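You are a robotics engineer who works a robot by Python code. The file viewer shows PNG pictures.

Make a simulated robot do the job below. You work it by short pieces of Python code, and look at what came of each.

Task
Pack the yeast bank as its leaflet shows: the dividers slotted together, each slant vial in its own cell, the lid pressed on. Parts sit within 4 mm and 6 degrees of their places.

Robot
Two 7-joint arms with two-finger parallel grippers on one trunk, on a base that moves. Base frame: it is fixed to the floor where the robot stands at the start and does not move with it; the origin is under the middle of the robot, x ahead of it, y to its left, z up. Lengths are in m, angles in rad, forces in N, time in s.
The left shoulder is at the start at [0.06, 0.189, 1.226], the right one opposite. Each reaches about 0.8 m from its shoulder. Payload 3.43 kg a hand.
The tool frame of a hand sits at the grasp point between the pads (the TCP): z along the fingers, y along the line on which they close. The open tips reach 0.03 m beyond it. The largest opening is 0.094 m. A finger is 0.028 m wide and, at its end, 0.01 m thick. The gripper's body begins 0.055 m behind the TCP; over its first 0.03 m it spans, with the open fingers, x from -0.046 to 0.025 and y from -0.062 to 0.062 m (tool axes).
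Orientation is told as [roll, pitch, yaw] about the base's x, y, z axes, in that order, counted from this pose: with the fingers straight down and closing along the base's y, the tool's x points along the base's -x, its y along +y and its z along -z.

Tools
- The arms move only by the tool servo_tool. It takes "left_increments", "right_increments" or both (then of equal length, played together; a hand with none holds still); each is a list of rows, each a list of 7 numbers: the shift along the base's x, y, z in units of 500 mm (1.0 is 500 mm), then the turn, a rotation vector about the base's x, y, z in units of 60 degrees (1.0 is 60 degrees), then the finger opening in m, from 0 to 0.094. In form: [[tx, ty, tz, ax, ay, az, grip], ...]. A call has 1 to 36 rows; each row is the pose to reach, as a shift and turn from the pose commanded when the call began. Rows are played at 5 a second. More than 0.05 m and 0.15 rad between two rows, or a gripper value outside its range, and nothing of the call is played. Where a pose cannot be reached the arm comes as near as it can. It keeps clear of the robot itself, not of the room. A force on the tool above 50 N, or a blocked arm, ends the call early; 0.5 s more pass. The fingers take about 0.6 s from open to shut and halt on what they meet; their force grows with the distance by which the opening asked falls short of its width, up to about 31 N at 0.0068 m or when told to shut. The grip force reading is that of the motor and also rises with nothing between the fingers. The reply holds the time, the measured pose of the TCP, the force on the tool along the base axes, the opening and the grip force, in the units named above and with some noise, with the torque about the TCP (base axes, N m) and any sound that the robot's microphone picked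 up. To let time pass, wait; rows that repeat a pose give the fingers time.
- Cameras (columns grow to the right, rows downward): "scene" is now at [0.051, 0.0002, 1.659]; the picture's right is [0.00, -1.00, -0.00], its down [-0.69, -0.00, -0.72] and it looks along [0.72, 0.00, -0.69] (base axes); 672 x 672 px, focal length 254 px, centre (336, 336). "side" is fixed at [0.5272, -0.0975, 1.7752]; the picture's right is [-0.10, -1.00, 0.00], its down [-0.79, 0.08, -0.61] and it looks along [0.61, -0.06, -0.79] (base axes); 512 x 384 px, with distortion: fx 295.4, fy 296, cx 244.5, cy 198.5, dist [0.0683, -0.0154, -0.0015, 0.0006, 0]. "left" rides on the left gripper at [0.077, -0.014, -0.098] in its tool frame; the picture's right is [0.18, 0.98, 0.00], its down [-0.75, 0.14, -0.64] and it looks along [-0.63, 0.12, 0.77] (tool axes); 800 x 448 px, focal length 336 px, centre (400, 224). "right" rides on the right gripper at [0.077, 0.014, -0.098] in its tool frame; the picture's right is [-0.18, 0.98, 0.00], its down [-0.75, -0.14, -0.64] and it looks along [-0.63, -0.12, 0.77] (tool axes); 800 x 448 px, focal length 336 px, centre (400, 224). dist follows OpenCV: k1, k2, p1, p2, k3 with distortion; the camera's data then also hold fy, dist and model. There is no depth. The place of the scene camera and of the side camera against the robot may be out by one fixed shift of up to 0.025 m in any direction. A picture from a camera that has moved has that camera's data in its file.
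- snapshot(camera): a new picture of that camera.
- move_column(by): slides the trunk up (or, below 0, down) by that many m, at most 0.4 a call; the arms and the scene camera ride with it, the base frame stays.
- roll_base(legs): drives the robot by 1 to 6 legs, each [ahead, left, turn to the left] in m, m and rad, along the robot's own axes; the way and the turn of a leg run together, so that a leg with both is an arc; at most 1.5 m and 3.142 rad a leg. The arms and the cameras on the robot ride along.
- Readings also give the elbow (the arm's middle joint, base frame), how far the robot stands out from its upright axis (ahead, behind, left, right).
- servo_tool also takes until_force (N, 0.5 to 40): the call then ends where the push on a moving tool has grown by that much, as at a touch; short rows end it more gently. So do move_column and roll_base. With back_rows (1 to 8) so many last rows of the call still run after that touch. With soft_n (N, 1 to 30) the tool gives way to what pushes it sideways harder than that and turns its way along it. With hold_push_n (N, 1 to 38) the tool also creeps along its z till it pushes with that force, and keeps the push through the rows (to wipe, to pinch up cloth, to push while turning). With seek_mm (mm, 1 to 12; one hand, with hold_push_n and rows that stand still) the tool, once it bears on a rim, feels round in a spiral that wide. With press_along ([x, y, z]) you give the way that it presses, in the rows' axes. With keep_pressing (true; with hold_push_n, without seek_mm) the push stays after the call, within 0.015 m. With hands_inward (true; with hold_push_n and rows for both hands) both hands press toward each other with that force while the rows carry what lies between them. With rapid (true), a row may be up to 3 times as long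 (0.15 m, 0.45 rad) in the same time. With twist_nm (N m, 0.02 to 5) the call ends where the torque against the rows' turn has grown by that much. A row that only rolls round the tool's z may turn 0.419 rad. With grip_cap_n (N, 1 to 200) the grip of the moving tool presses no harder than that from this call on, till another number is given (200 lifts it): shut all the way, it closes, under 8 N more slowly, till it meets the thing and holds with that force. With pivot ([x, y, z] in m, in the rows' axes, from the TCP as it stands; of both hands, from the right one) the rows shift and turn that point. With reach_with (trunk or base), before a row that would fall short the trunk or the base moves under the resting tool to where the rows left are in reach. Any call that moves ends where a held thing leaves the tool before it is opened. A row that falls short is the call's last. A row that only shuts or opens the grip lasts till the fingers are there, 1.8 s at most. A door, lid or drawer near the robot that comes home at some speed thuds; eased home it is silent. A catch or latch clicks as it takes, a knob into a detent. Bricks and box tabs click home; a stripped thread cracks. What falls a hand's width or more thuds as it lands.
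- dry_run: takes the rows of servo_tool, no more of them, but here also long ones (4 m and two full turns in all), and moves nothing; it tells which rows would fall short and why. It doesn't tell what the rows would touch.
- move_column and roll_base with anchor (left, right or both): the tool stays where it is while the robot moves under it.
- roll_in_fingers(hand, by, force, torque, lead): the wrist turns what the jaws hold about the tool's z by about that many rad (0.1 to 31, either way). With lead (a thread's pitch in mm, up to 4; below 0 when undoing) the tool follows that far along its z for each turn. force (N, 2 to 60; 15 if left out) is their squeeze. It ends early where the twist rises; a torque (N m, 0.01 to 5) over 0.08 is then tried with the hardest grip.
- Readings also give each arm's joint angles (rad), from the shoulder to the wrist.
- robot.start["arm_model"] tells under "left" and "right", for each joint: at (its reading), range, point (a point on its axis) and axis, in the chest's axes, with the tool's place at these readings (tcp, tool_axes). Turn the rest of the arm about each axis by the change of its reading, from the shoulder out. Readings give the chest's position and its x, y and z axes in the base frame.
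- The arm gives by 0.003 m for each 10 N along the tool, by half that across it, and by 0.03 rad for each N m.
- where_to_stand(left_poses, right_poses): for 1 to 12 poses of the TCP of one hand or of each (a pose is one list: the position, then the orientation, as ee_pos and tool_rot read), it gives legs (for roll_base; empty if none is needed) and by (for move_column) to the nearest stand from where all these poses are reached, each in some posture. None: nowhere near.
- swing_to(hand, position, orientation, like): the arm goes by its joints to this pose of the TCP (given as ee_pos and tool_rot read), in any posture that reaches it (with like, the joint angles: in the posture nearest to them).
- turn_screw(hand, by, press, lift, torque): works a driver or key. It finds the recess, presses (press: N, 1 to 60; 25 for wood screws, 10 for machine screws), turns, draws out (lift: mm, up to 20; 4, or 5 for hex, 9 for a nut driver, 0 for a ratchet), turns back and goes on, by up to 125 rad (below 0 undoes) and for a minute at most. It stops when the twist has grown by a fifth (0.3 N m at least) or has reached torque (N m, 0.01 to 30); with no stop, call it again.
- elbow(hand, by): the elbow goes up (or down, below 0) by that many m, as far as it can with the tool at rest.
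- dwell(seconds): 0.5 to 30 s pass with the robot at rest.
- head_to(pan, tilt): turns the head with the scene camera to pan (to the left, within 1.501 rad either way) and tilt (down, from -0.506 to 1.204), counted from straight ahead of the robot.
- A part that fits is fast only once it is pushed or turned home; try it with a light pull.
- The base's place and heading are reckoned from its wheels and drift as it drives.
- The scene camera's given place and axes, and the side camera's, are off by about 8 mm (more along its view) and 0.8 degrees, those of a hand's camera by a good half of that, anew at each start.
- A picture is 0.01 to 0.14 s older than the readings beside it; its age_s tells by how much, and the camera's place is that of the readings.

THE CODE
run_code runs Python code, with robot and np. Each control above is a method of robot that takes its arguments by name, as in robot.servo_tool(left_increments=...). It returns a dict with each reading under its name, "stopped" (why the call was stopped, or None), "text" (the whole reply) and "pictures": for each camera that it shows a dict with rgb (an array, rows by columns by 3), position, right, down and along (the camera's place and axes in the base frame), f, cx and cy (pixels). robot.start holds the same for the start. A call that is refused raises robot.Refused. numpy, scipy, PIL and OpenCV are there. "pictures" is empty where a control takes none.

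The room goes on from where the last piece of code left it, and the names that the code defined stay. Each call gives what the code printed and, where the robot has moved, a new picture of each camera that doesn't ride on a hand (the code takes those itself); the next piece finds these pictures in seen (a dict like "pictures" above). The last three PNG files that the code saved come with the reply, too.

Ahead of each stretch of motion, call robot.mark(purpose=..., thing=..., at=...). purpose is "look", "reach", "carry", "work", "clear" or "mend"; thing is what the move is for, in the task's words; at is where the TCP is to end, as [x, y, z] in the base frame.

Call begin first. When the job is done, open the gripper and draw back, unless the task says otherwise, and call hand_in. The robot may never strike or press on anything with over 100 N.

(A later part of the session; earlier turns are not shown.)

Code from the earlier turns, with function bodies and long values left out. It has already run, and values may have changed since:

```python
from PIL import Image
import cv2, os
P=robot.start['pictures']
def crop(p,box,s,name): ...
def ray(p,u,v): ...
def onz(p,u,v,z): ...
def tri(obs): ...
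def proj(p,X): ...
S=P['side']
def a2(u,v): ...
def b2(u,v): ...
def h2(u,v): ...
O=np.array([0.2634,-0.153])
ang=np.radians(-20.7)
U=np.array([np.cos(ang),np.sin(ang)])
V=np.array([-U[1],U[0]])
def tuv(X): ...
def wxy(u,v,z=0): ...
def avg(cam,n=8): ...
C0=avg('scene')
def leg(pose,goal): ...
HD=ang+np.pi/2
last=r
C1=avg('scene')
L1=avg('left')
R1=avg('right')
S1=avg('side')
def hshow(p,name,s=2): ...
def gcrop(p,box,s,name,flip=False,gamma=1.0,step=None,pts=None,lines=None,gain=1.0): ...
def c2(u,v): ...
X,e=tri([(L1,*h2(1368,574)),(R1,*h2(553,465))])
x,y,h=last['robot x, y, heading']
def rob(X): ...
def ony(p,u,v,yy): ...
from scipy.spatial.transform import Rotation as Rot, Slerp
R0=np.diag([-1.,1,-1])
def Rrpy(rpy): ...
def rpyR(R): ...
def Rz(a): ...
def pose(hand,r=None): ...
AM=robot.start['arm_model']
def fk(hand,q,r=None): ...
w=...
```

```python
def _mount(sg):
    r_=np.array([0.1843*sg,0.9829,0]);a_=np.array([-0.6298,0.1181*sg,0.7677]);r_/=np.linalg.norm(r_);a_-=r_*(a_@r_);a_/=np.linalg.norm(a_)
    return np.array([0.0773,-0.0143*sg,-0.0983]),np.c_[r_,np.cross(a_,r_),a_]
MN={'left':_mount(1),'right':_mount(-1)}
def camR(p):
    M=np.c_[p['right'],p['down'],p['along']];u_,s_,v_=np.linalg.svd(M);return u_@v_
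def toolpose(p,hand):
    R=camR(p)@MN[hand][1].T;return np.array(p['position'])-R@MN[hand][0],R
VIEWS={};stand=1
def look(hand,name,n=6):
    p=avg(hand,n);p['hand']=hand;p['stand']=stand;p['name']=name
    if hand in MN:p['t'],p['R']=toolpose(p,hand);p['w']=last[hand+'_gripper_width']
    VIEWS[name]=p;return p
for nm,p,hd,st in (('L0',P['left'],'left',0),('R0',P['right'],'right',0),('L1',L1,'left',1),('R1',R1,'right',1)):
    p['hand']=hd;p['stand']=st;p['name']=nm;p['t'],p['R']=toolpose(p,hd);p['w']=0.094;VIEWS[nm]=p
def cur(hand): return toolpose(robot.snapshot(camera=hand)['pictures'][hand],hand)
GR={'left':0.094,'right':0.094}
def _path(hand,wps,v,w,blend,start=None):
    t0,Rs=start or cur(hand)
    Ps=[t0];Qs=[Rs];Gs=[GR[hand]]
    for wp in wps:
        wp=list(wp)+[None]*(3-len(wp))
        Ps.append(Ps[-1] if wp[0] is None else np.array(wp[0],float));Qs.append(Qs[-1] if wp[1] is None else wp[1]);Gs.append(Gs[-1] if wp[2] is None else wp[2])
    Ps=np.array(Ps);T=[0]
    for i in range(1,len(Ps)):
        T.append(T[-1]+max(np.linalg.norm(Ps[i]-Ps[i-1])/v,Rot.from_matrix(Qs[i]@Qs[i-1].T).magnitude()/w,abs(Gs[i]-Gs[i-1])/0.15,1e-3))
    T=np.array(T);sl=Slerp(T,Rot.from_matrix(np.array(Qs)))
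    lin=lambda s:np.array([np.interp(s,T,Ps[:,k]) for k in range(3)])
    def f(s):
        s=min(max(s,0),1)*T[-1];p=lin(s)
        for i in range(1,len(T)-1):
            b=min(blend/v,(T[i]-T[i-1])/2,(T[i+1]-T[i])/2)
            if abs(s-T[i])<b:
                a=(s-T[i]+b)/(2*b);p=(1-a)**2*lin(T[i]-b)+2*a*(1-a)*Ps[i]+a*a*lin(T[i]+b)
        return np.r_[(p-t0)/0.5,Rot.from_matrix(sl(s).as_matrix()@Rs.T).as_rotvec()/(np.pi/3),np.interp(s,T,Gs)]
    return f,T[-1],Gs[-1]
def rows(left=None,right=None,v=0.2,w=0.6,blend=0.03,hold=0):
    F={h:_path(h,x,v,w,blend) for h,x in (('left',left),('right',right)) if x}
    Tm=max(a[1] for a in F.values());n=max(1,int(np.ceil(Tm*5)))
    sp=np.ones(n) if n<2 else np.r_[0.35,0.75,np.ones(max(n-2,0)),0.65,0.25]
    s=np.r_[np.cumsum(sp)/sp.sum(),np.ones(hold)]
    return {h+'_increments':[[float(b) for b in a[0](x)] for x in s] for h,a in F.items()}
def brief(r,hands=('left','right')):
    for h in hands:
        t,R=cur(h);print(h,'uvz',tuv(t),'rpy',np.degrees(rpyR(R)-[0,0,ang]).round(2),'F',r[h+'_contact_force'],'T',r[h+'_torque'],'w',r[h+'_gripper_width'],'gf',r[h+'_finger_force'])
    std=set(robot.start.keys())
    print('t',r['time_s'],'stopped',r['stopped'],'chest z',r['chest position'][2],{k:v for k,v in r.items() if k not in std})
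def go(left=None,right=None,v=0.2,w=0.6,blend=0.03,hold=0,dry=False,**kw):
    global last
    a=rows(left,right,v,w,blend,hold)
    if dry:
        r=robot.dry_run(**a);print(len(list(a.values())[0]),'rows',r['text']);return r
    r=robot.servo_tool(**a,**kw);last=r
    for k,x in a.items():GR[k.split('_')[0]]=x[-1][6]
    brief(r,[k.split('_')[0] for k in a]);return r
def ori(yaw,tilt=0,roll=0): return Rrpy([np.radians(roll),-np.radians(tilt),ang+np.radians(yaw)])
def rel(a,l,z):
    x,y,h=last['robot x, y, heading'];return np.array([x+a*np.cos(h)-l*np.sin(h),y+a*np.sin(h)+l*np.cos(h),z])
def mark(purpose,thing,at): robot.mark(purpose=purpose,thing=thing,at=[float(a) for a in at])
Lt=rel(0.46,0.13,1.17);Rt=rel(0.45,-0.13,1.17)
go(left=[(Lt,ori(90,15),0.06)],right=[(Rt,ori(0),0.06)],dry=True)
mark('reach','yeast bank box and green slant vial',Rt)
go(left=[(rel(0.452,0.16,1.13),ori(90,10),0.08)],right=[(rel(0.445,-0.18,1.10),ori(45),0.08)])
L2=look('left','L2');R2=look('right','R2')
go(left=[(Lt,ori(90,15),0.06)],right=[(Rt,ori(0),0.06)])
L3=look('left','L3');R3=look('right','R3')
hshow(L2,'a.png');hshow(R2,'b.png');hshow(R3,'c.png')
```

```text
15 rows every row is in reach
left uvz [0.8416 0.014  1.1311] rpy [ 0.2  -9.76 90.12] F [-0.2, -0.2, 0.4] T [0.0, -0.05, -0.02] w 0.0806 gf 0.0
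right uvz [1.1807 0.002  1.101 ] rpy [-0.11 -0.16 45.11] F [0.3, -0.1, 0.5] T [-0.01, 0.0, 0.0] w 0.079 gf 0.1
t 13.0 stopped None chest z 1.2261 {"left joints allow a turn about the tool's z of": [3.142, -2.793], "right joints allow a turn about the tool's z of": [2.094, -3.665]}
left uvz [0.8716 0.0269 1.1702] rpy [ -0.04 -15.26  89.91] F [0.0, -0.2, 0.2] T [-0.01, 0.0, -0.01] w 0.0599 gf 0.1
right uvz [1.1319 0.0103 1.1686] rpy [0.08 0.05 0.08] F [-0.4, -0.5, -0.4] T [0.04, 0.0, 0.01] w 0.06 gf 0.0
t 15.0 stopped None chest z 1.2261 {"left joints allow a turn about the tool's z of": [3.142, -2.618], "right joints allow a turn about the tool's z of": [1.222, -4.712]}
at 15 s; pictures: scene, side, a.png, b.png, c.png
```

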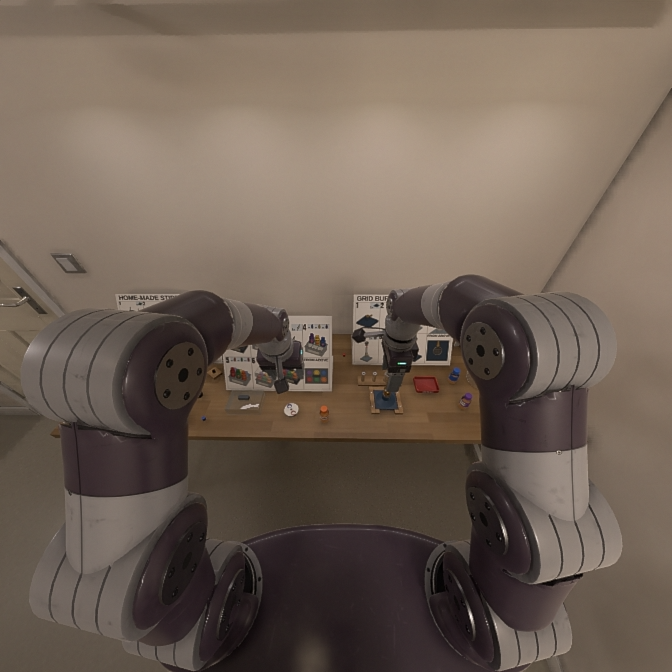

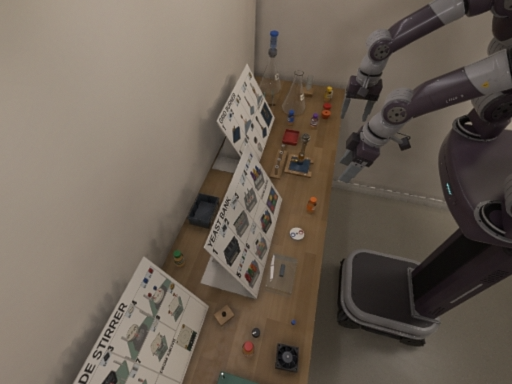

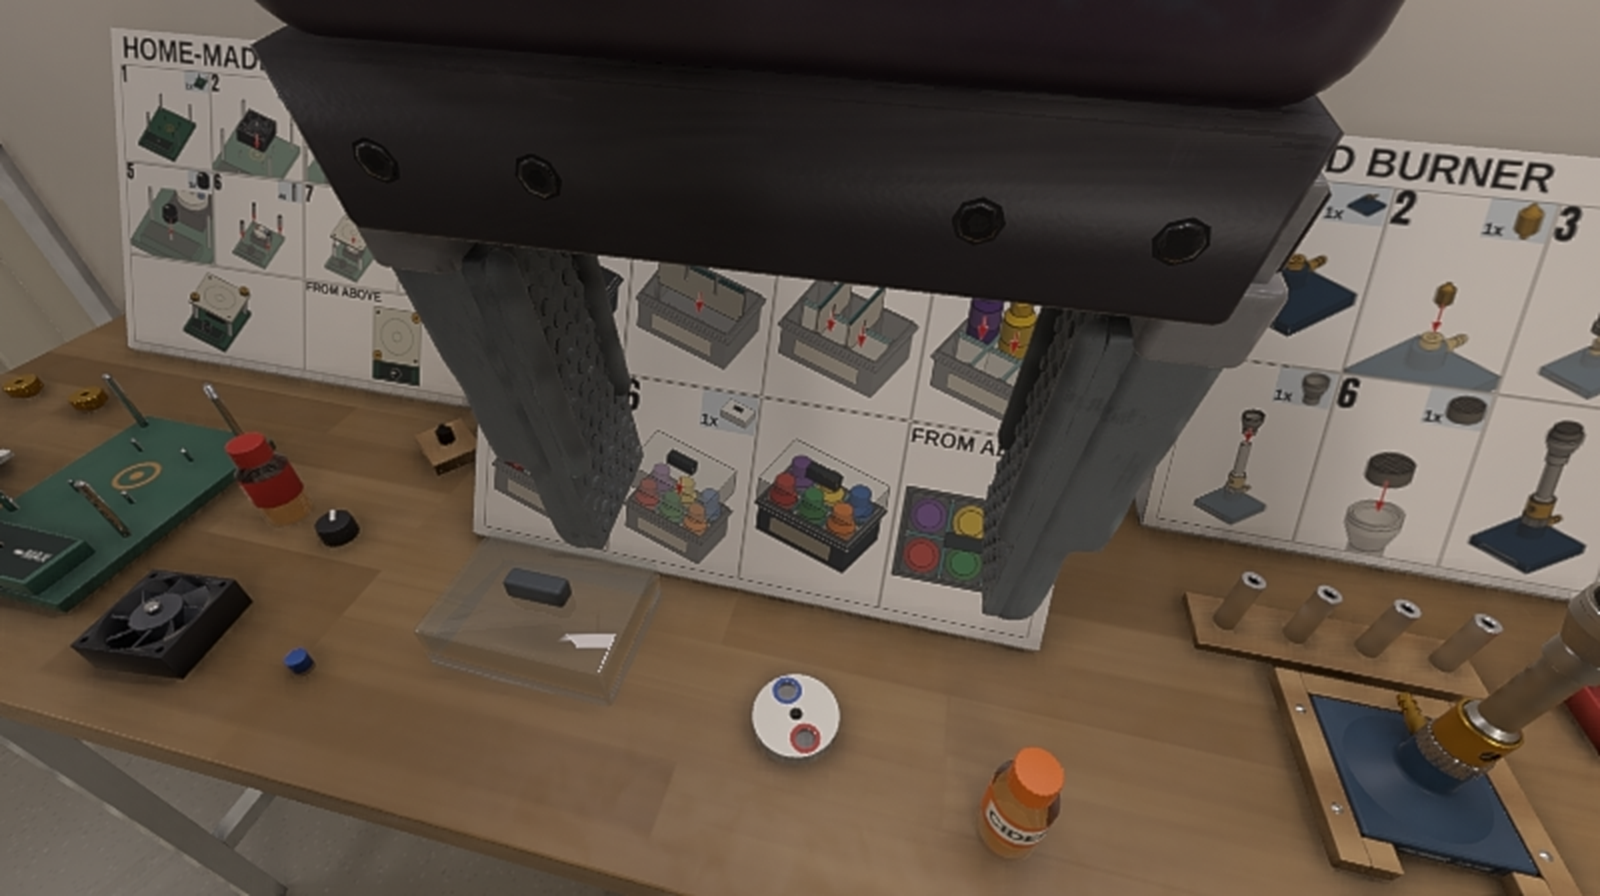

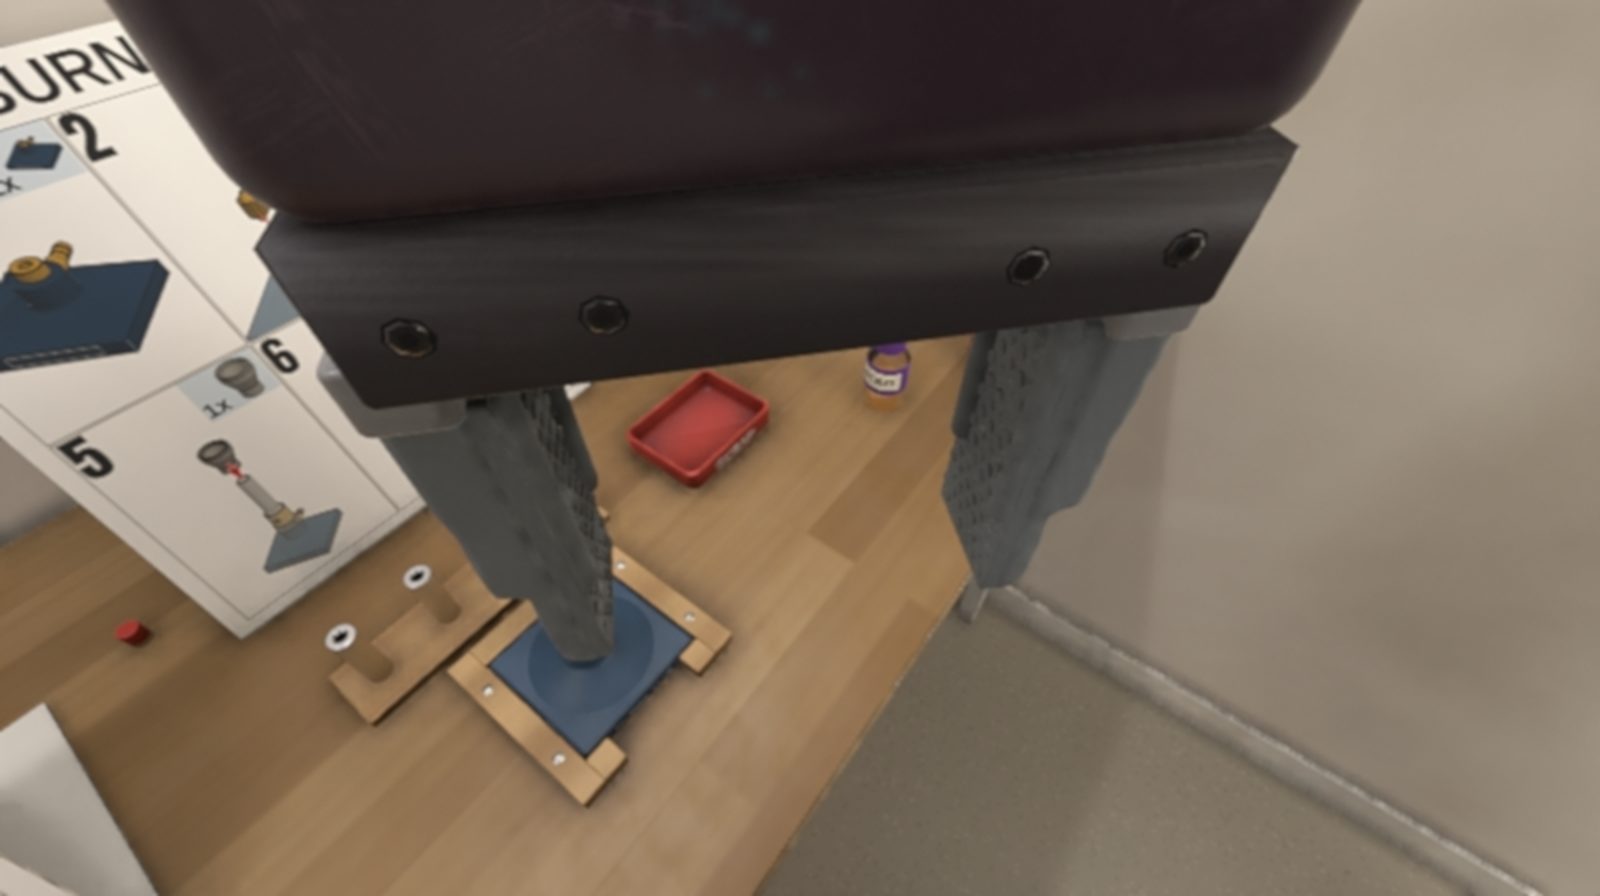

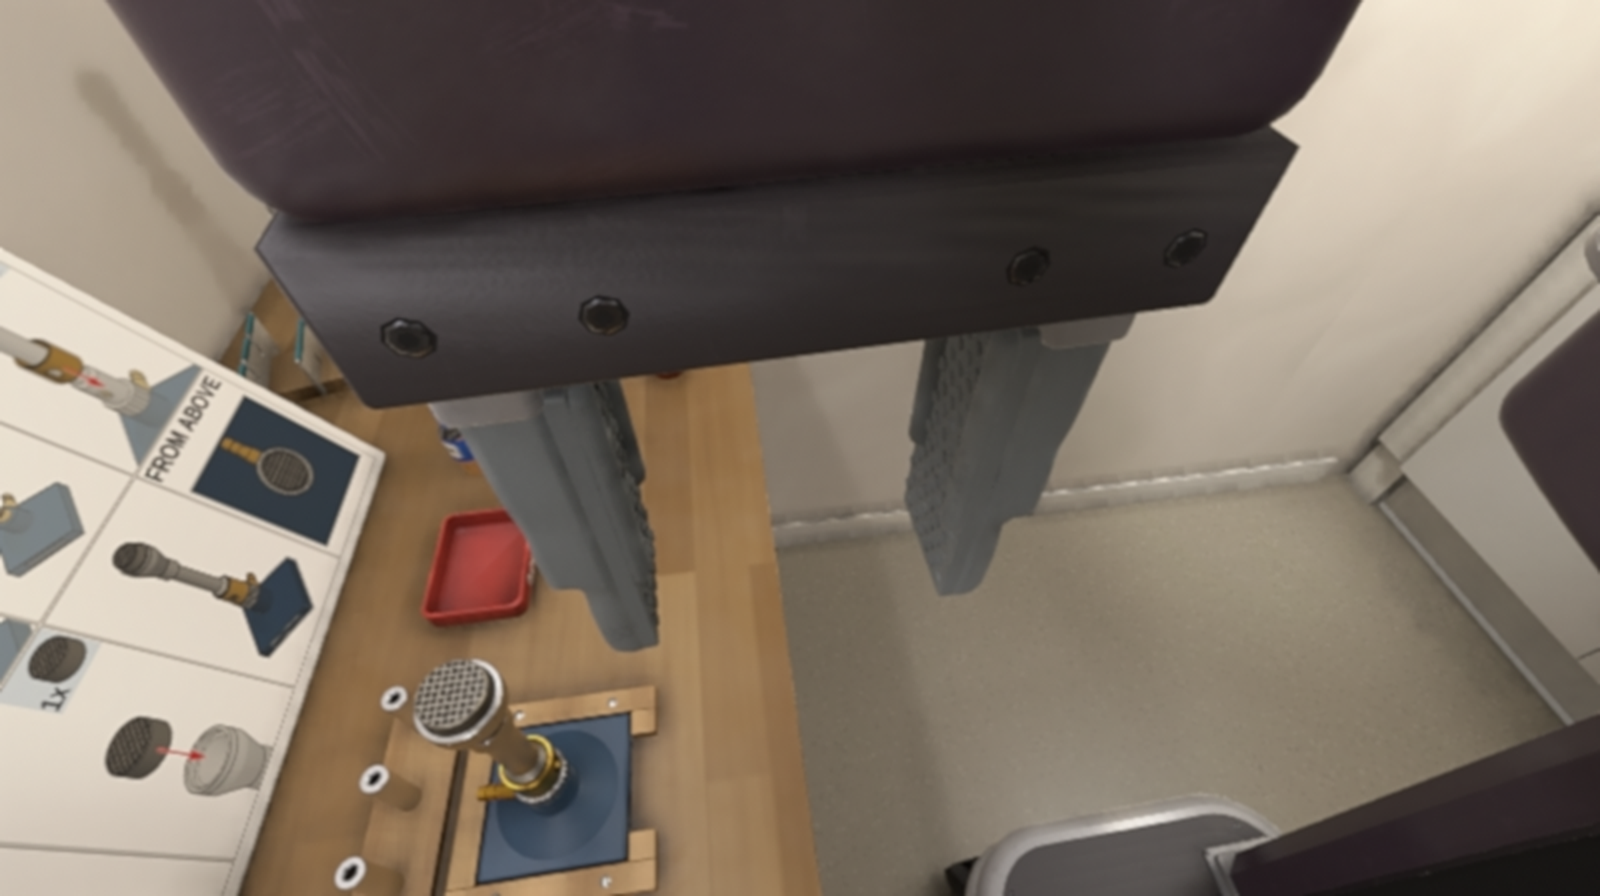

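```python
from scipy.optimize import least_squares
hshow(L3,'a.png')
gcrop(L3,(310,130,480,260),8,'b.png',flip=True,gamma=0.8)
MAN={'sBL':dict(L1=(1368,574),L2=(1301,709),R1=(553,465),R2=(488,691)),
'sFL':dict(L1=(1403,669),L2=(1337,808),R2=(559,759),R3=(606,882)),
'sBR':dict(R1=(730,441),R2=(621,566),R3=(519,716)),
'sFR':dict(L2=(1545,856),R1=(742,527),R2=(690,617),R3=(613,704)),
'sp1':dict(L1=(1328,446),L2=(1253,580),R2=(341,637)),
'sp2':dict(L1=(1408,457),L2=(1329,594),R2=(417,576),R3=(350,873)),
'sp3':dict(L1=(1491,469),L2=(1407,608),R3=(374,778)),
'sp4':dict(L1=(1576,482),L2=(1488,623),R3=(394,698)),
'disc':dict(L1=(851,596),L2=(796,714)),
'rdot':dict(L1=(974,432),L2=(921,554),R1=(50,431)),
'pdot':dict(L1=(983,388),L2=(929,514),R1=(25,377)),
'nut':dict(L0=(1106,783),R0=(86,817)),'hole':dict(L0=(1329,863),R0=(322,812)),'post':dict(L0=(1242,609),R0=(225,552)),'post2':dict(L0=(1487,549),R0=(563,406)),'knobpin':dict(L0=(1540,690),R0=(611,535))}
TR=[{k:h2(*v) for k,v in d.items()} for d in MAN.values()]
CAL={'left':np.zeros(6),'right':np.zeros(6)}
def mount(hand,c=None):
    c=CAL[hand] if c is None else c
    return MN[hand][0]+c[:3],Rot.from_rotvec(c[3:6]).as_matrix()@MN[hand][1]
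def cal(p,c=None):
    m,M=mount(p['hand'],c);q=dict(p);q['position']=p['t']+p['R']@m;Q=p['R']@M
    q['right'],q['down'],q['along']=Q.T;return q
def trackres(cams,tracks):
    # vectorised: triangulate each track, return pixel residuals
    idx=[];O_=[];Q_=[];uv=[]
    for i,t in enumerate(tracks):
        for k,v in t.items(): idx.append(i);c=cams[k];O_.append(c[0]);Q_.append(c[1]);uv.append(v)
    idx=np.array(idx);O_=np.array(O_);Q_=np.array(Q_);uv=np.array(uv)
    d=np.einsum('nij,nj->ni',Q_,np.c_[(uv-[400,224])/335.6,np.ones(len(uv))]);d/=np.linalg.norm(d,axis=1)[:,None]
    M=np.eye(3)-d[:,:,None]*d[:,None,:];wt=np.ones(len(d))
    for it in range(2):
        A=np.zeros((len(tracks),3,3));b=np.zeros((len(tracks),3))
        np.add.at(A,idx,M*wt[:,None,None]);np.add.at(b,idx,np.einsum('nij,nj->ni',M,O_)*wt[:,None])
        X=np.linalg.solve(A,b[...,None])[...,0];wt=1/np.sum((X[idx]-O_)**2,1)
    Y=np.einsum('nji,nj->ni',Q_,X[idx]-O_)
    return Y[:,:2]/Y[:,2:]*335.6+[400,224]-uv,X,idx
def fitcal(tracks,pri=1.0):
    names=sorted({k for t in tracks for k in t})
    def cams(x):
        D={}
        for k in names:
            p=VIEWS[k];m,M=mount(p['hand'],x[:6] if p['hand']=='left' else x[6:12]);D[k]=(p['t']+p['R']@m,p['R']@M)
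        return D
    def f(x): return np.r_[trackres(cams(x),tracks)[0].ravel()/0.4,pri*x/np.tile([.003]*3+[.006]*3,2)]
    s=least_squares(f,np.r_[CAL['left'],CAL['right']],loss='soft_l1',f_scale=2,x_scale=1e-3)
    e,X,idx=trackres(cams(s.x),tracks);print('rms',np.sqrt((e**2).mean()),'med',np.median(np.abs(e)));print('mm/mrad',s.x*1e3);print('sd',np.sqrt(np.diag(np.linalg.inv(s.jac.T@s.jac)))*1e3)
    CAL['left']=s.x[:6];CAL['right']=s.x[6:];return e,X,idx
e,X,idx=fitcal(TR)
for k,x_ in zip(MAN,X):print(k,tuv(x_))
```

```text
rms 0.2752376820699401 med 0.15714055015092754
mm/mrad [  2.0209  -0.8892   5.9643   2.5428   8.3691   5.0903   2.4339  -0.535   -0.2236  -0.3879 -13.1453   3.1758]
sd [2.0235 2.1234 1.8034 3.002  4.3913 3.5897 1.6236 1.5482 2.1014 3.3388 4.2606 3.6503]
sBL [1.1338 0.1803 0.8253]
sFL [1.1307 0.1207 0.8263]
sBR [1.2339 0.176  0.8253]
sFR [1.2313 0.1163 0.825 ]
sp1 [1.1063 0.2416 0.8682]
sp2 [1.1513 0.2398 0.8682]
sp3 [1.1969 0.2382 0.8672]
sp4 [1.2416 0.2359 0.8673]
disc [0.83   0.1168 0.8272]
rdot [0.894  0.223  0.8638]
pdot [0.8949 0.2376 0.888 ]
nut [0.1247 0.2563 0.8284]
hole [0.1412 0.1636 0.8339]
post [0.2168 0.2328 0.8798]
post2 [0.3195 0.1286 0.8798]
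knobpin [0.2677 0.0908 0.8529]
at 15 s; pictures: a.png, b.png
```

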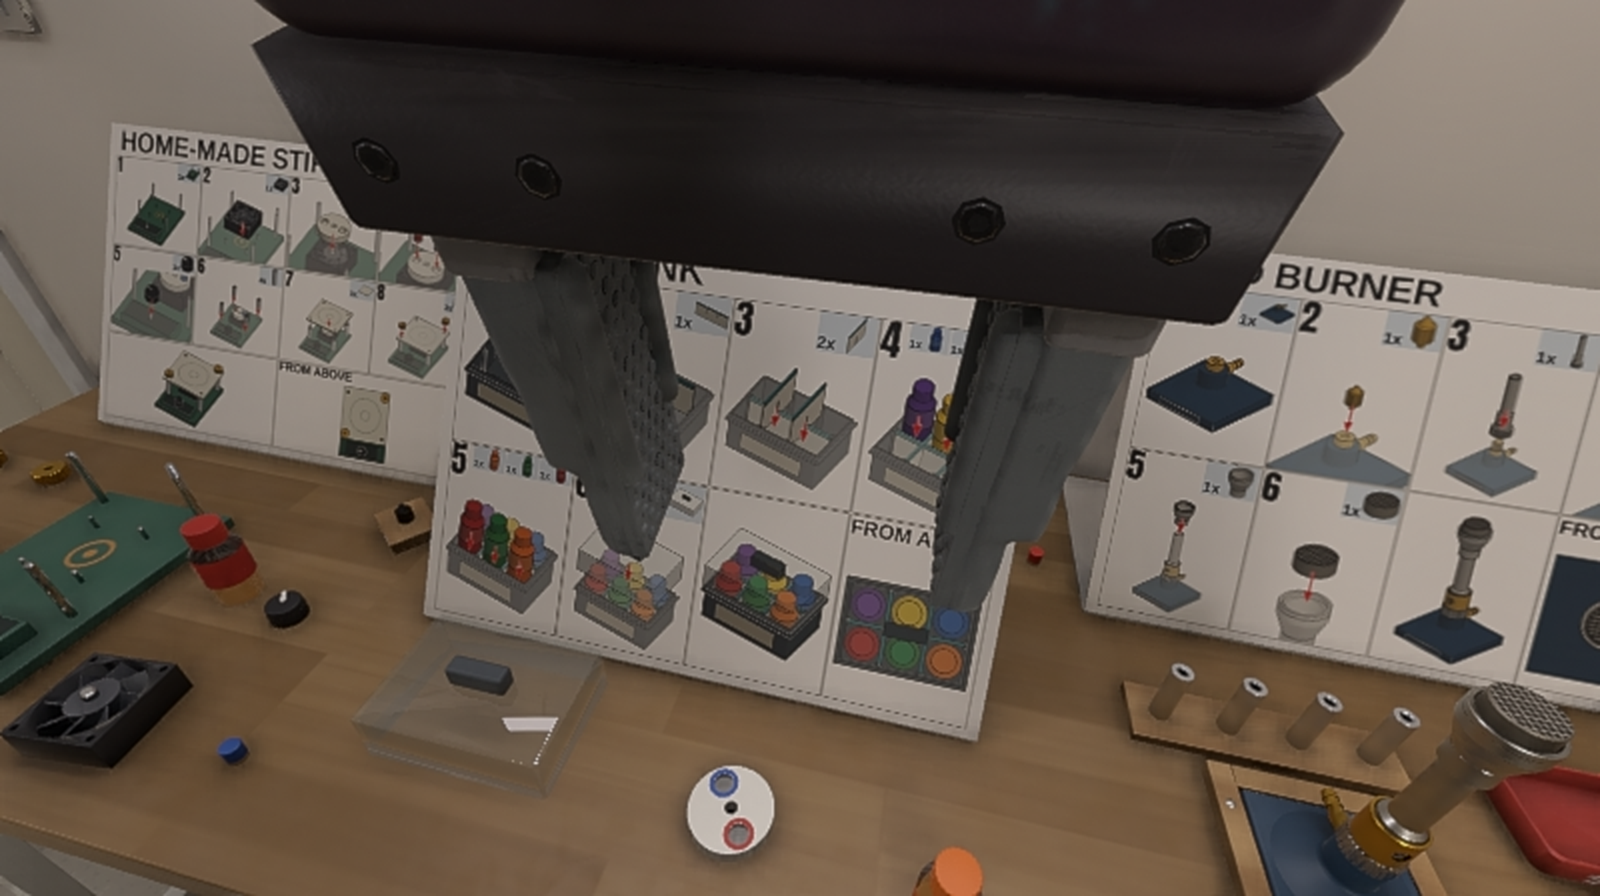

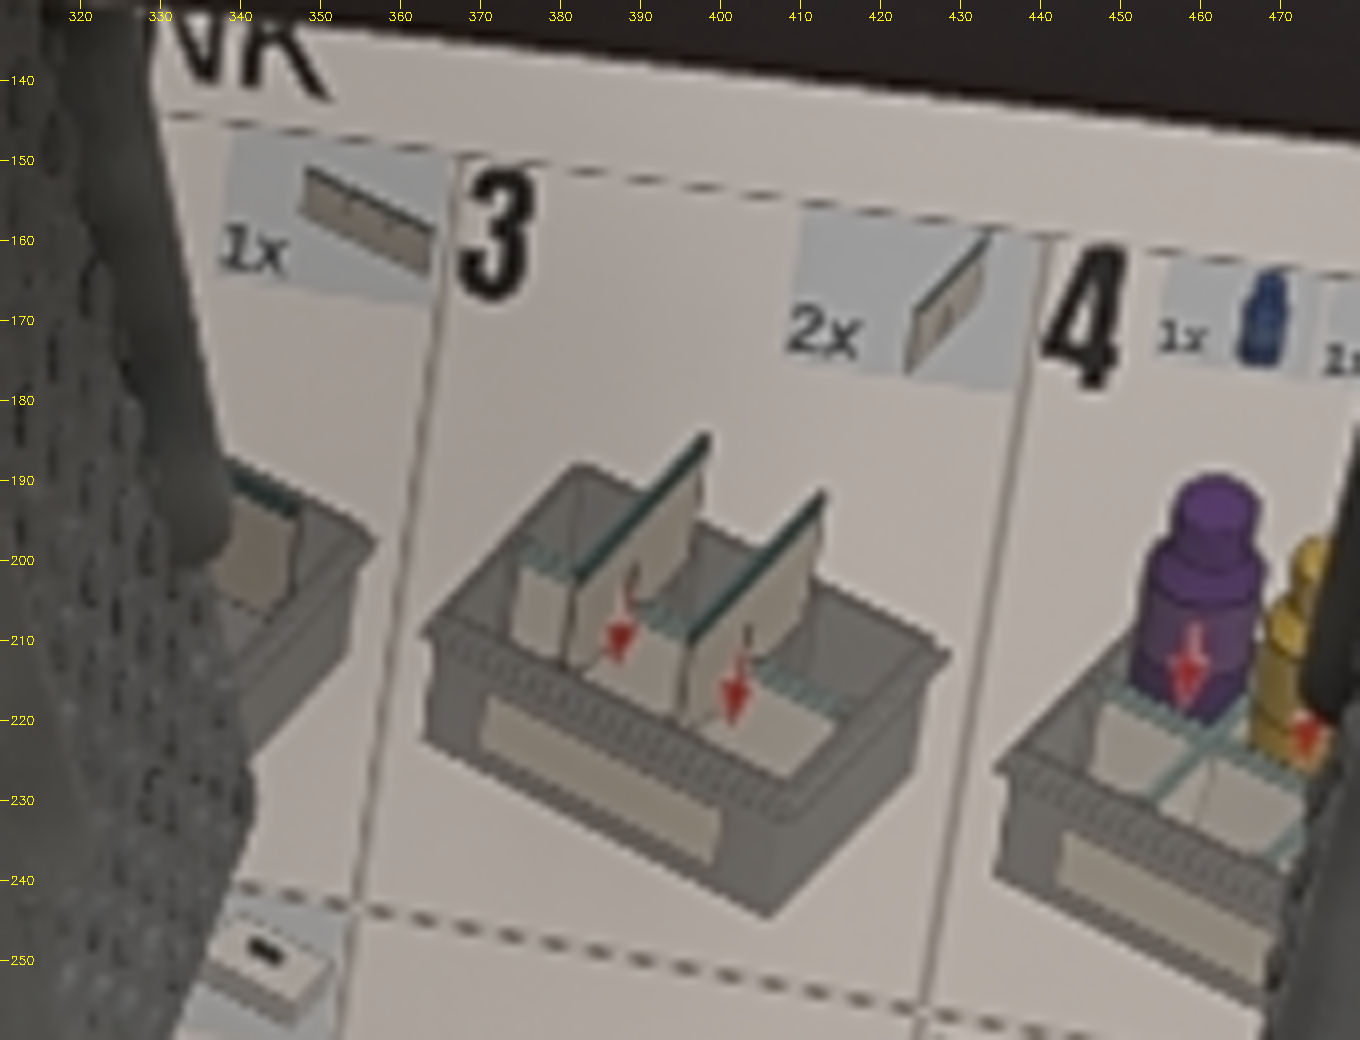

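```python
def gmask(p,wid=None):
    # 1 = free of gripper (unflipped image)
    m=np.ones((896,1600),np.uint8);w=p['w'] if wid is None else wid
    if p['hand']=='left': poly=[(240,0),(240,50),(345,235),(1225,335),(1355,135),(1420,0)]
    else: poly=[(95,0),(245,255),(360,420),(1220,315),(1310,150),(1375,0)]
    cv2.fillPoly(m,[np.int32(poly)],0);m=np.ascontiguousarray(m[::2,::2][::-1,::-1])
    q=cal(dict(p,t=np.zeros(3),R=np.eye(3)))
    for sg in (1,-1):
        pts=[(x,sg*(w/2+y),z) for x,y,z in [(a,b,0.033) for a in(-.012,.012) for b in(-.002,.013)]+[(a,b,0.005) for a in(-.017,.017) for b in(-.002,.019)]+[(a,b,-0.06) for a in(-.022,.022) for b in(-.002,.024)]]
        cv2.fillConvexPoly(m,cv2.convexHull(proj(q,pts).astype(np.int32)),0)
    return cv2.erode(m,np.ones((15,15),np.uint8),borderValue=0)
Kh=np.array([[335.6,0,399.5],[0,335.6,223.5],[0,0,1]])
def gray(p): return cv2.cvtColor((p['rgbf'] if 'rgbf' in p else p['rgb']).astype(np.float32),cv2.COLOR_RGB2GRAY)
def planetracks(ref,others,X0,n,inside,search=6,hw=8,maxn=150,thr=0.88,ql=0.01):
    A=cal(VIEWS[ref]);gA=cv2.GaussianBlur(gray(A),(0,0),0.9);mA=gmask(A)
    QA=camR(A);yy,xx=np.mgrid[:448,:800];d=np.stack([(xx-399.5)/335.6,(yy-223.5)/335.6,np.ones(xx.shape)],-1)@QA.T
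    s=((X0-A['position'])@n)/(d@n);W=A['position']+d*s[...,None]
    uvz=np.stack([(W[...,:2]-O)@U,(W[...,:2]-O)@V,W[...,2]],-1)
    mA=(mA*(inside(uvz[...,0],uvz[...,1],uvz[...,2])&(s>0))).astype(np.uint8);b=hw+search+1;mA[:b]=0;mA[-b:]=0;mA[:,:b]=0;mA[:,-b:]=0
    c=cv2.goodFeaturesToTrack(gA,maxn,ql,9,mask=mA,blockSize=7)
    if c is None:return []
    c=c[:,0].astype(int);T=[{ref:(x+.5,y+.5)} for x,y in c]
    for k in others:
        B=cal(VIEWS[k]);QB=camR(B)
        Hm=Kh@QB.T@(np.eye(3)+np.outer(A['position']-B['position'],n)/((X0-A['position'])@n))@QA@np.linalg.inv(Kh)
        gB=cv2.warpPerspective(cv2.GaussianBlur(gray(B),(0,0),0.7),Hm,(800,448),flags=cv2.INTER_CUBIC|cv2.WARP_INVERSE_MAP);mB=cv2.warpPerspective(gmask(B),Hm,(800,448),flags=cv2.INTER_NEAREST|cv2.WARP_INVERSE_MAP)
        for t,(x,y) in zip(T,c):
            if not mB[y,x]:continue
            cc=cv2.matchTemplate(gB[y-hw-search:y+hw+search+1,x-hw-search:x+hw+search+1],gA[y-hw:y+hw+1,x-hw:x+hw+1],cv2.TM_CCOEFF_NORMED)
            j,i=np.unravel_index(cc.argmax(),cc.shape)
            if cc[j,i]<thr or min(i,j)==0 or max(i,j)==2*search:continue
            g=np.array([cc[j,i+1]-cc[j,i-1],cc[j+1,i]-cc[j-1,i]])/2;hxy=(cc[j+1,i+1]+cc[j-1,i-1]-cc[j+1,i-1]-cc[j-1,i+1])/4
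            Hs=np.array([[cc[j,i+1]+cc[j,i-1]-2*cc[j,i],hxy],[hxy,cc[j+1,i]+cc[j-1,i]-2*cc[j,i]]])
            if np.linalg.eigvalsh(Hs).max()>-0.015:continue
            dd=-np.linalg.solve(Hs,g);q=Hm@[x+i-search+dd[0],y+j-search+dd[1],1];t[k]=(q[0]/q[2]+.5,q[1]/q[2]+.5)
    return [t for t in T if len(t)>1]
def dirw(du,dv,dz): a=np.r_[du*U+dv*V,dz];return a/np.linalg.norm(a)
nl=dirw(-0.04*0.86,-0.86,0.51)
al=['L1','L2','L3','R1','R2','R3']
AT=[]
for ref in ('L3','L1'):
    AT+=planetracks(ref,[k for k in al if k!=ref],wxy(0.894,0.223,0.8638),nl,lambda u,v,z:(u>.57)&(u<.98)&(z>.83)&(z<1.06),maxn=60)
for ref in ('L3','R3'):
    AT+=planetracks(ref,[k for k in al if k!=ref],wxy(1.1,0.355,0.8638),nl,lambda u,v,z:(u>1.09)&(u<1.5)&(z>.83)&(z<1.06),maxn=60)
print(len(AT),{k:sum(k in t for t in AT) for k in al})
GF={'left':[((375,160),(1181,241)),((537,177),(978,220)),((252,44),(1343,132))],'right':[((409,338),(1186,248)),((604,315),(1028,266)),((256,249),(1298,147))]}
GT=[{'Gleft':h2(*GF['left'][i][0]),'Mleft':h2(*GF['left'][i][1]),'Gright':h2(*GF['right'][i][0]),'Mright':h2(*GF['right'][i][1])} for i in range(3)]
def fitcal(tracks,pri=1.0,gw=1.0):
    names=sorted({k for t in tracks for k in t});My=np.diag([1,-1.,1])
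    def cams(x):
        D={}
        for h,c in (('left',x[:6]),('right',x[6:12])):
            m,M=mount(h,c);D['G'+h]=(m,M);D['M'+h]=(My@m,My@M)
        for i,k in enumerate(names):
            p=VIEWS[k];m,M=D['G'+p['hand']];dl=x[12+6*i:18+6*i];D[k]=(p['t']+p['R']@m+dl[:3],Rot.from_rotvec(dl[3:]).as_matrix()@p['R']@M)
        return D
    def f(x):
        D=cams(x);return np.r_[trackres(D,tracks)[0].ravel()/0.4,gw*trackres(D,GT)[0].ravel()/0.4,pri*x[:12]/np.tile([.003]*3+[.006]*3,2),x[12:]/np.tile([.0002]*3+[.0004]*3,len(names))]
    s=least_squares(f,np.r_[CAL['left'],CAL['right'],np.zeros(6*len(names))],loss='soft_l1',f_scale=1.5,x_scale=1e-3,max_nfev=30)
    e,X,idx=trackres(cams(s.x),tracks);print('rms',np.sqrt((e**2).mean()),'med',np.median(np.abs(e)));print('mm/mrad',s.x[:12]*1e3);print('sd',np.sqrt(np.diag(np.linalg.inv(s.jac.T@s.jac)))[:12]*1e3)
    eg,Xg,_=trackres(cams(s.x),GT);print('grip',np.abs(eg).max(),Xg);print('view dev max',np.abs(s.x[12:].reshape(-1,6)).max(0)*1e3)
    CAL['left']=s.x[:6];CAL['right']=s.x[6:12];return e,X,idx
e,X,idx=fitcal(TR+AT)
for k,x_ in zip(MAN,X):print(k,tuv(x_))
def T2(**kw):
    X,e=tri([(cal(VIEWS[k]),*h2(*v)) for k,v in kw.items()]);return tuv(X),e
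print('leaf br',T2(L2=(1039,650),L3=(977,741),R1=(267,500)))
print('leaf3 bl',T2(L2=(1142,524),L3=(1083,611),R2=(240,638)))
print('orange top',T2(L1=(1115,646),L2=(1038,770),L3=(957,870)))
print('red top',T2(L1=(241,339),L2=(246,445),L3=(201,526)))
```

```text
148 {'L1': 67, 'L2': 115, 'L3': 144, 'R1': 3, 'R2': 6, 'R3': 51}
rms 0.10122991499872919 med 0.03417993244115536
mm/mrad [  5.5311  -1.8674  -2.2243   1.3019   2.928    1.2974   2.0548  -1.3943  -8.9717  -0.4094 -13.1119  -0.5655]
sd [0.7613 0.6279 2.2364 0.8366 1.6045 1.229  0.84   0.5825 2.2432 1.0573 1.6332 1.1884]
grip 0.5500885092070575 [[ 0.0233  0.0408 -0.0652]
 [ 0.0233  0.0223 -0.0653]
 [ 0.0225  0.0488 -0.0755]]
view dev max [0.7806 0.3506 0.4153 2.4922 1.2874 0.3845]
sBL [1.1338 0.1799 0.8345]
sFL [1.131  0.1203 0.8348]
sBR [1.2336 0.1757 0.835 ]
sFR [1.2313 0.1162 0.8344]
sp1 [1.1062 0.2408 0.8774]
sp2 [1.151  0.2391 0.8776]
sp3 [1.1963 0.2375 0.877 ]
sp4 [1.2409 0.2353 0.8771]
disc [0.8299 0.1173 0.8321]
rdot [0.8938 0.2222 0.8727]
pdot [0.8946 0.2367 0.897 ]
nut [0.1241 0.2558 0.8369]
hole [0.1409 0.1631 0.8423]
post [0.2163 0.2324 0.8885]
post2 [0.3193 0.1285 0.8887]
knobpin [0.2677 0.0906 0.8616]
leaf br (array([0.9798, 0.1932, 0.8292]), [0.001, 0.0024, 0.0015])
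leaf3 bl (array([1.0705, 0.329 , 0.8306]), [0.0022, 0.0011, 0.0012])
orange top (array([0.9553, 0.0831, 0.8878]), [0.0005, 0.0016, 0.0017])
red top (array([0.3825, 0.2238, 0.8743]), [0.0014, 0.0021, 0.0007])
at 15 s; pictures: none, as the robot has not moved
```

```python
def gcam(hand,mir=False):
    q=cal(dict(hand=hand,t=np.zeros(3),R=np.eye(3),f=335.6,cx=400,cy=224))
    if mir:
        for k in ('position','right','down','along'):q[k]=q[k]*[1,-1,1]
    return q
def G4(l,r_): return tri([(gcam('left'),*h2(*l[0])),(gcam('left',1),*h2(*l[1])),(gcam('right'),*h2(*r_[0])),(gcam('right',1),*h2(*r_[1]))])
print('plate low',G4(((357,224),(1222,323)),((372,407),(1212,301))))
print('tip inner near',G4(((574,543),(1016,617)),((577,659),(1012,581))))
print('tip outer near',G4(((530,532),(1072,621)),((526,661),(1053,570))))
print('tip inner far',G4(((615,447),(1015,505)),((580,545),(972,487))))
print('step',G4(((468,453),(1143,554)),((451,603),(1119,495))))
import inspect
def fitcal(tracks,pri=1.0,gw=1.0,vs=(.0002,.0004)):
    names=sorted({k for t in tracks for k in t});My=np.diag([1,-1.,1])
    def cams(x):
        D={}
        for h,c in (('left',x[:6]),('right',x[6:12])):
            m,M=mount(h,c);D['G'+h]=(m,M);D['M'+h]=(My@m,My@M)
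        for i,k in enumerate(names):
            p=VIEWS[k];m,M=D['G'+p['hand']];dl=x[12+6*i:18+6*i];D[k]=(p['t']+p['R']@m+dl[:3],Rot.from_rotvec(dl[3:]).as_matrix()@p['R']@M)
        return D
    def f(x):
        D=cams(x);eg,Xg,_=trackres(D,GT)
        return np.r_[trackres(D,tracks)[0].ravel()/0.3,gw*eg.ravel()/0.4,(Xg[0,2]+0.065)/0.0007,pri*x[:12]/np.tile([.004]*3+[.007]*3,2),x[12:]/np.tile([vs[0]]*3+[vs[1]]*3,len(names))]
    s=least_squares(f,np.r_[CAL['left'],CAL['right'],np.zeros(6*len(names))],loss='soft_l1',f_scale=1.5,x_scale=1e-3,max_nfev=30)
    e,X,idx=trackres(cams(s.x),tracks);print('rms',np.sqrt((e**2).mean()),'med',np.median(np.abs(e)));print('mm/mrad',s.x[:12]*1e3);print('sd',np.sqrt(np.diag(np.linalg.inv(s.jac.T@s.jac)))[:12]*1e3)
    eg,Xg,_=trackres(cams(s.x),GT);print('grip',np.abs(eg).max(),Xg[0])
    for k,d in zip(names,s.x[12:].reshape(-1,6)):print(' ',k,(d*1e3).round(2))
    CAL['left']=s.x[:6];CAL['right']=s.x[6:12];return e,X,idx
e,X,idx=fitcal(TR+AT)
print(L3['t'],cur('left')[0],last['left_ee_pos'],rpyR(L3['R']),rpyR(cur('left')[1]),last['left_tool_rot'])
```

```text
plate low (array([ 0.0227,  0.0485, -0.0564]), [0.0002, 0.0001, 0.0002, 0.0003])
tip inner near (array([0.0117, 0.0498, 0.0325]), [0.0002, 0.0002, 0.0001, 0.0004])
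tip outer near (array([0.01  , 0.0613, 0.0333]), [0.0005, 0.0005, 0.0006, 0.0004])
tip inner far (array([-0.015 ,  0.0491,  0.0293]), [0.0002, 0.0002, 0.0004, 0.0003])
step (array([0.0115, 0.0646, 0.0026]), [0.0006, 0.0, 0.0003, 0.0007])
rms 0.0938768257212304 med 0.030249314596272114
mm/mrad [  5.4126  -2.145   -2.7616   1.6605   2.1833   1.8141   1.8022  -1.0497  -9.6731   0.0788 -13.1007   0.1354]
sd [0.6469 0.4838 1.1128 0.7568 1.3937 1.1026 0.7187 0.4379 1.3063 0.8931 1.3901 1.0427]
grip 0.5558992443436637 [ 0.0219  0.0416 -0.0651]
  L0 [ 0.17 -0.03  0.17 -0.25 -0.36  0.23]
  L1 [-0.05 -0.45  0.05 -0.27  0.17 -0.08]
  L2 [ 0.24  0.4   0.13  2.36 -0.67 -0.48]
  L3 [-0.95 -0.19 -0.43 -2.08  1.16  0.33]
  R0 [-0.17  0.03 -0.17 -0.01  0.3   0.02]
  R1 [ 0.02  0.16  0.13  0.38  0.06 -0.14]
  R2 [ 0.1  -0.02 -0.19 -0.31 -0.04 -0.08]
  R3 [ 0.04  0.05  0.13  0.17 -0.18  0.15]
[ 1.0882 -0.4359  1.1702] [ 1.0882 -0.4359  1.1702] [1.0872, -0.4369, 1.1708] [-0.0006 -0.2664  1.208 ] [-0.0006 -0.2664  1.208 ] [-0.002, -0.264, 1.208]
at 15 s; pictures: none, as the robot has not moved
```

```python
print(last['pictures'].keys())
for h in ('left','right'):
    if h in last['pictures']:
        t,R=toolpose(last['pictures'][h],h);print('reply cam',t,rpyR(R))
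    t,R=cur(h);print('snap',t,rpyR(R));print('read',last[h+'_ee_pos'],last[h+'_tool_rot'])
    pts,R=fk(h,last[h+'_joint angles']);print('fk',pts[-1],rpyR(R))
for k in ('L0','L1','L2','L3','R0','R1','R2','R3'):print(k,VIEWS[k]['t'],rpyR(VIEWS[k]['R']),VIEWS[k]['age_s'])
print(Lt,Rt,HD,ang)
p=robot.snapshot(camera='scene')['pictures']['scene'];print(p['position'],p['right'],p['along']);print(C1['position'],C1['right'],C1['along'])
print(last['text'])
```

```text
dict_keys([])
snap [ 1.0882 -0.4359  1.1702] [-0.0006 -0.2664  1.208 ]
read [1.0872, -0.4369, 1.1708] [-0.002, -0.264, 1.208]
fk [ 1.0863 -0.4376  1.1718] [-0.0006 -0.2654  1.2085]
snap [ 1.3259 -0.5434  1.1686] [ 0.0014  0.0009 -0.3599]
read [1.3265, -0.543, 1.1702] [0.003, 0.001, -0.36]
fk [ 1.3259 -0.5438  1.1714] [ 0.0048  0.0005 -0.3607]
L0 [0.4441 0.1896 1.0905] [-0.      0.0005  0.0004] 0.121
L1 [ 1.0305 -0.4284  1.0908] [-0.0012 -0.0009  1.185 ] 0.118
L2 [ 1.0556 -0.4373  1.1311] [ 0.0034 -0.1703  1.2116] 0.11
L3 [ 1.0882 -0.4359  1.1702] [-0.0006 -0.2664  1.208 ] 0.126
R0 [ 0.4392 -0.2316  1.0188] [0.     0.0002 0.0004] 0.128
R1 [ 1.4184 -0.5924  1.0192] [-0.0008  0.002   1.1848] 0.124
R2 [ 1.3686 -0.5684  1.101 ] [-0.002  -0.0029  0.426 ] 0.117
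R3 [ 1.3259 -0.5434  1.1686] [ 0.0014  0.0009 -0.3599] 0.099
[ 1.0869 -0.4375  1.17  ] [ 1.3244 -0.5436  1.17  ] 1.2095131716320704 -0.3612831551628262
[ 1.0582 -0.8665  1.6591] [ 0.928  -0.3727  0.    ] [ 0.269   0.6698 -0.6921]
[ 1.058  -0.8658  1.659 ] [ 0.928  -0.3726  0.0004] [ 0.2691  0.6696 -0.6923]
time_s: 15.0
left_ee_pos: [1.0872, -0.4369, 1.1708]
left_tool_rot: [-0.002, -0.264, 1.208]
left_contact_force: [0.0, -0.2, 0.2]
left_torque: [-0.01, 0.0, -0.01]
left_gripper_width: 0.0599
left_finger_force: 0.1
left_joint angles: [-0.157, 0.143, 0.269, 1.85, -0.08, 0.62, 0.239]
left_elbow: [0.9459, -0.6892, 1.514]
right_ee_pos: [1.3265, -0.543, 1.1702]
right_tool_rot: [0.003, 0.001, -0.36]
right_contact_force: [-0.4, -0.5, -0.4]
right_torque: [0.04, 0.0, 0.01]
right_gripper_width: 0.06
right_finger_force: 0.0
right_joint angles: [-0.159, 0.344, 0.099, 1.745, 0.0, 0.949, 1.705]
right_elbow: [1.275, -0.7815, 1.5031]
left joints allow a turn about the tool's z of: [3.142, -2.618]
right joints allow a turn about the tool's z of: [1.222, -4.712]
trunk travel left (down, up): [-0.798, 0.192]
robot x, y, heading: [1.036, -0.9128, 1.189]
stands out: [0.5, 0.252, 0.266, 0.265]
chest position: [1.0407, -0.9108, 1.2261]
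chest axes: [[0.3759, 0.9266, -0.0015], [-0.9266, 0.3759, 0.0], [0.0005, 0.0014, 1.0]]
head pan, tilt: [0.003, 0.763]
at 15 s; pictures: none, as the robot has not moved
```

```python
ee=[]
for a,b in (('L1','L2'),('L2','L3'),('L1','L3')):
    tt=[{a:t[a],b:t[b]} for t in AT if a in t and b in t]
    D={k:(cal(VIEWS[k])['position'],camR(cal(VIEWS[k]))) for k in (a,b)}
    e,X,idx=trackres(D,tt);Y=np.array([tuv(x) for x in X]);m=Y[:,0]<1.0
    dist=(X-wxy(0.8938,0.2222,0.8727))@nl
    print(a,b,len(tt),np.sqrt((e**2).mean()),np.median(dist[m]),np.median(dist[~m]))
tt=[{k:t[k] for k in ('L1','L2','L3') if k in t} for t in AT];tt=[t for t in tt if len(t)>1]
def f(x):
    D={}
    for k in ('L1','L2','L3'):
        q=cal(VIEWS[k],x[:6]);D[k]=(q['position'],camR(q))
    T=[]
    for t in tt:
        d={}
        for k,v in t.items():
            z=(np.array(v)-[400,224])/335.6;z=z*(1+x[6]+x[7]*(z@z));d[k]=z*335.6+[400,224]
        T.append(d)
    return np.r_[trackres(D,T)[0].ravel()/0.2,(x[:6]-CAL['left'])/np.array([.002]*3+[.005]*3),x[6:]/0.05]
s=least_squares(f,np.r_[CAL['left'],0,0],x_scale=1e-3,loss='soft_l1');print(s.x*1e3,np.sqrt((s.fun[:-8]**2).mean())*.2,np.sqrt((f(np.r_[CAL['left'],0,0])[:-8]**2).mean())*.2)
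a=[gray(robot.snapshot(camera='left')['pictures']['left']) for i in range(4)]
for b in a: print(cv2.phaseCorrelate(gray(L3)[100:300,0:200].copy(),b[100:300,0:200].copy()))
```

```text
L1 L2 53 0.5199530061787242 0.010796241695165253 -0.11315567502426598
L2 L3 111 0.49182678665824964 -0.04221490325228456 -0.15989136115453323
L1 L3 63 0.1825423112787096 -0.013729179855408875 -0.13018523516806785
[ -2.737   -2.2821  -4.0263  29.4202 112.328  -39.8016 -76.2159  13.1069] 0.13925434783194954 0.5679978053945887
((-0.003976334461839315, 0.0021543295024883946), 1.0006602045059203)
((0.004377489235380949, 0.0038837631444010867), 1.0004878614425659)
((0.005095330612348903, 0.0005306672609037832), 1.0005196313381195)
((-0.009139119809887575, 0.0056552435707857285), 1.000128216457367)
at 15 s; pictures: none, as the robot has not moved
```

```python
FT={('left',.094):((574,543),(1016,617)),('left',.06):((648,557),(932,605)),('right',.094):((577,659),(1012,581)),('right',.06):((656,644),(944,595))}
FS={('left',.094):((468,453),(1143,554)),('right',.094):((451,603),(1119,495)),('left',.06):((556,466),(1039,540)),('right',.06):((553,587),(1034,513))}
for F_ in (FT,FS):
    t={}
    for (h,w_),(a,b) in F_.items(): t[f'G{h}{w_}']=h2(*a);t[f'M{h}{w_}']=h2(*b)
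    GT.append(t)
def fitcal(tracks,pri=1.0,gw=1.0,vs=(.0005,.0012),verbose=True):
    names=sorted({k for t in tracks for k in t});My=np.diag([1,-1.,1])
    def cams(x):
        D={}
        for h,c in (('left',x[:6]),('right',x[6:12])):
            m,M=mount(h,c);D['G'+h]=(m,M);D['M'+h]=(My@m,My@M)
            for w_ in (.094,.06): D[f'G{h}{w_}']=(m-[0,w_/2,0],M);D[f'M{h}{w_}']=(My@m-[0,w_/2,0],My@M)
        for i,k in enumerate(names):
            p=VIEWS[k];m,M=D['G'+p['hand']];dl=x[12+6*i:18+6*i];D[k]=(p['t']+p['R']@m+dl[:3],Rot.from_rotvec(dl[3:]).as_matrix()@p['R']@M)
        return D
    def f(x):
        D=cams(x);eg,Xg,_=trackres(D,GT)
        return np.r_[trackres(D,tracks)[0].ravel()/0.3,gw*eg.ravel()/0.4,(Xg[0,2]+0.065)/0.001,(Xg[3,2]-0.029)/0.001,pri*x[:12]/np.tile([.004]*3+[.007]*3,2),x[12:]/np.tile([vs[0]]*3+[vs[1]]*3,len(names))]
    s=least_squares(f,np.r_[CAL['left'],CAL['right'],np.zeros(6*len(names))],loss='soft_l1',f_scale=1.5,x_scale=1e-3,max_nfev=30)
    e,X,idx=trackres(cams(s.x),tracks);print('rms',np.sqrt((e**2).mean()),'med',np.median(np.abs(e)));print('mm/mrad',s.x[:12]*1e3);print('sd',np.sqrt(np.diag(np.linalg.inv(s.jac.T@s.jac)))[:12]*1e3)
    eg,Xg,_=trackres(cams(s.x),GT);print('grip',np.abs(eg).max(),Xg)
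    if verbose:
        for k,d in zip(names,s.x[12:].reshape(-1,6)):print(' ',k,(d*1e3).round(2))
    CAL['left']=s.x[:6];CAL['right']=s.x[6:12];return e,X,idx
e,X,idx=fitcal(TR+AT)
for k,x_ in list(zip(MAN,X))[:5]:print(k,tuv(x_))
print('leaf3 top-left',T2(L3=(1083,611),R2=(240,638)))
def drive(*goals,**kw):
    global last,stand
    ps=last['robot x, y, heading'];lg=[]
    for u,v,dh in goals:
        g=[*wxy(u,v)[:2],HD+np.radians(dh)];lg.append(leg(ps,g));ps=g
    r=robot.roll_base(legs=lg,**kw);last=r;stand+=1
    x,y,h=r['robot x, y, heading'];print('robot',tuv([x,y,0]),np.degrees(h-HD));brief(r);return r
mark('reach','yeast bank box and green slant vial',wxy(0.865,0.37,1.17))
drive((0.725,-0.085,-2.0))
L4=look('left','L4');R4=look('right','R4');C4=look('scene','C4')
hshow(L4,'a.png');hshow(R4,'b.png')
```

```text
rms 0.08657083794958388 med 0.026464105555078277
mm/mrad [  5.1211  -1.11    -0.76     0.9598   1.6799   2.1808   1.7023  -2.0329  -7.3722  -1.6349 -11.1639  -0.9991]
sd [0.7583 0.2092 0.8571 0.8555 1.7033 1.1087 0.7755 0.1829 0.9005 0.8985 1.7332 1.0971]
grip 2.497654916049669 [[ 0.0254  0.039  -0.0654]
 [ 0.0255  0.0213 -0.0654]
 [ 0.0246  0.0467 -0.0752]
 [ 0.014   0.0011  0.029 ]
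 [ 0.0142  0.0147 -0.0002]]
  L0 [-0.14 -0.04  0.27 -0.79  0.02  0.49]
  L1 [ 0.12 -1.01  0.2  -0.63  0.76  0.31]
  L2 [ 0.01  0.19  0.04  1.22 -0.83 -0.98]
  L3 [-1.19 -0.74 -0.4  -3.29  1.07 -0.03]
  R0 [ 0.14  0.04 -0.27  0.14  0.04 -0.89]
  R1 [-0.1   0.43  0.23  1.23  0.34 -0.35]
  R2 [ 0.47  0.65 -0.5  -0.14 -0.36 -0.25]
  R3 [ 0.22  0.09  0.35  0.04 -0.76 -0.36]
sBL [1.1337 0.1802 0.8327]
sFL [1.131  0.1207 0.8327]
sBR [1.2335 0.1757 0.8335]
sFR [1.2312 0.1164 0.8327]
sp1 [1.1063 0.2414 0.8753]
leaf3 top-left (array([1.0701, 0.3297, 0.8305]), [0.0007, 0.0007])
robot [ 0.7395 -0.0882  0.    ] -2.2066421901805997
left uvz [0.6171 0.381  1.1692] rpy [ -0.09 -15.07  89.13] F [-0.1, -0.6, 0.3] T [0.0, -0.02, -0.02] w 0.0599 gf 0.1
right uvz [0.8791 0.3605 1.1685] rpy [ 0.14 -0.04 -0.56] F [-1.3, -0.8, -0.7] T [0.0, -0.01, -0.02] w 0.06 gf 0.0
t 18.1 stopped None chest z 1.2262 {}
at 18 s; pictures: scene, side, a.png, b.png
```

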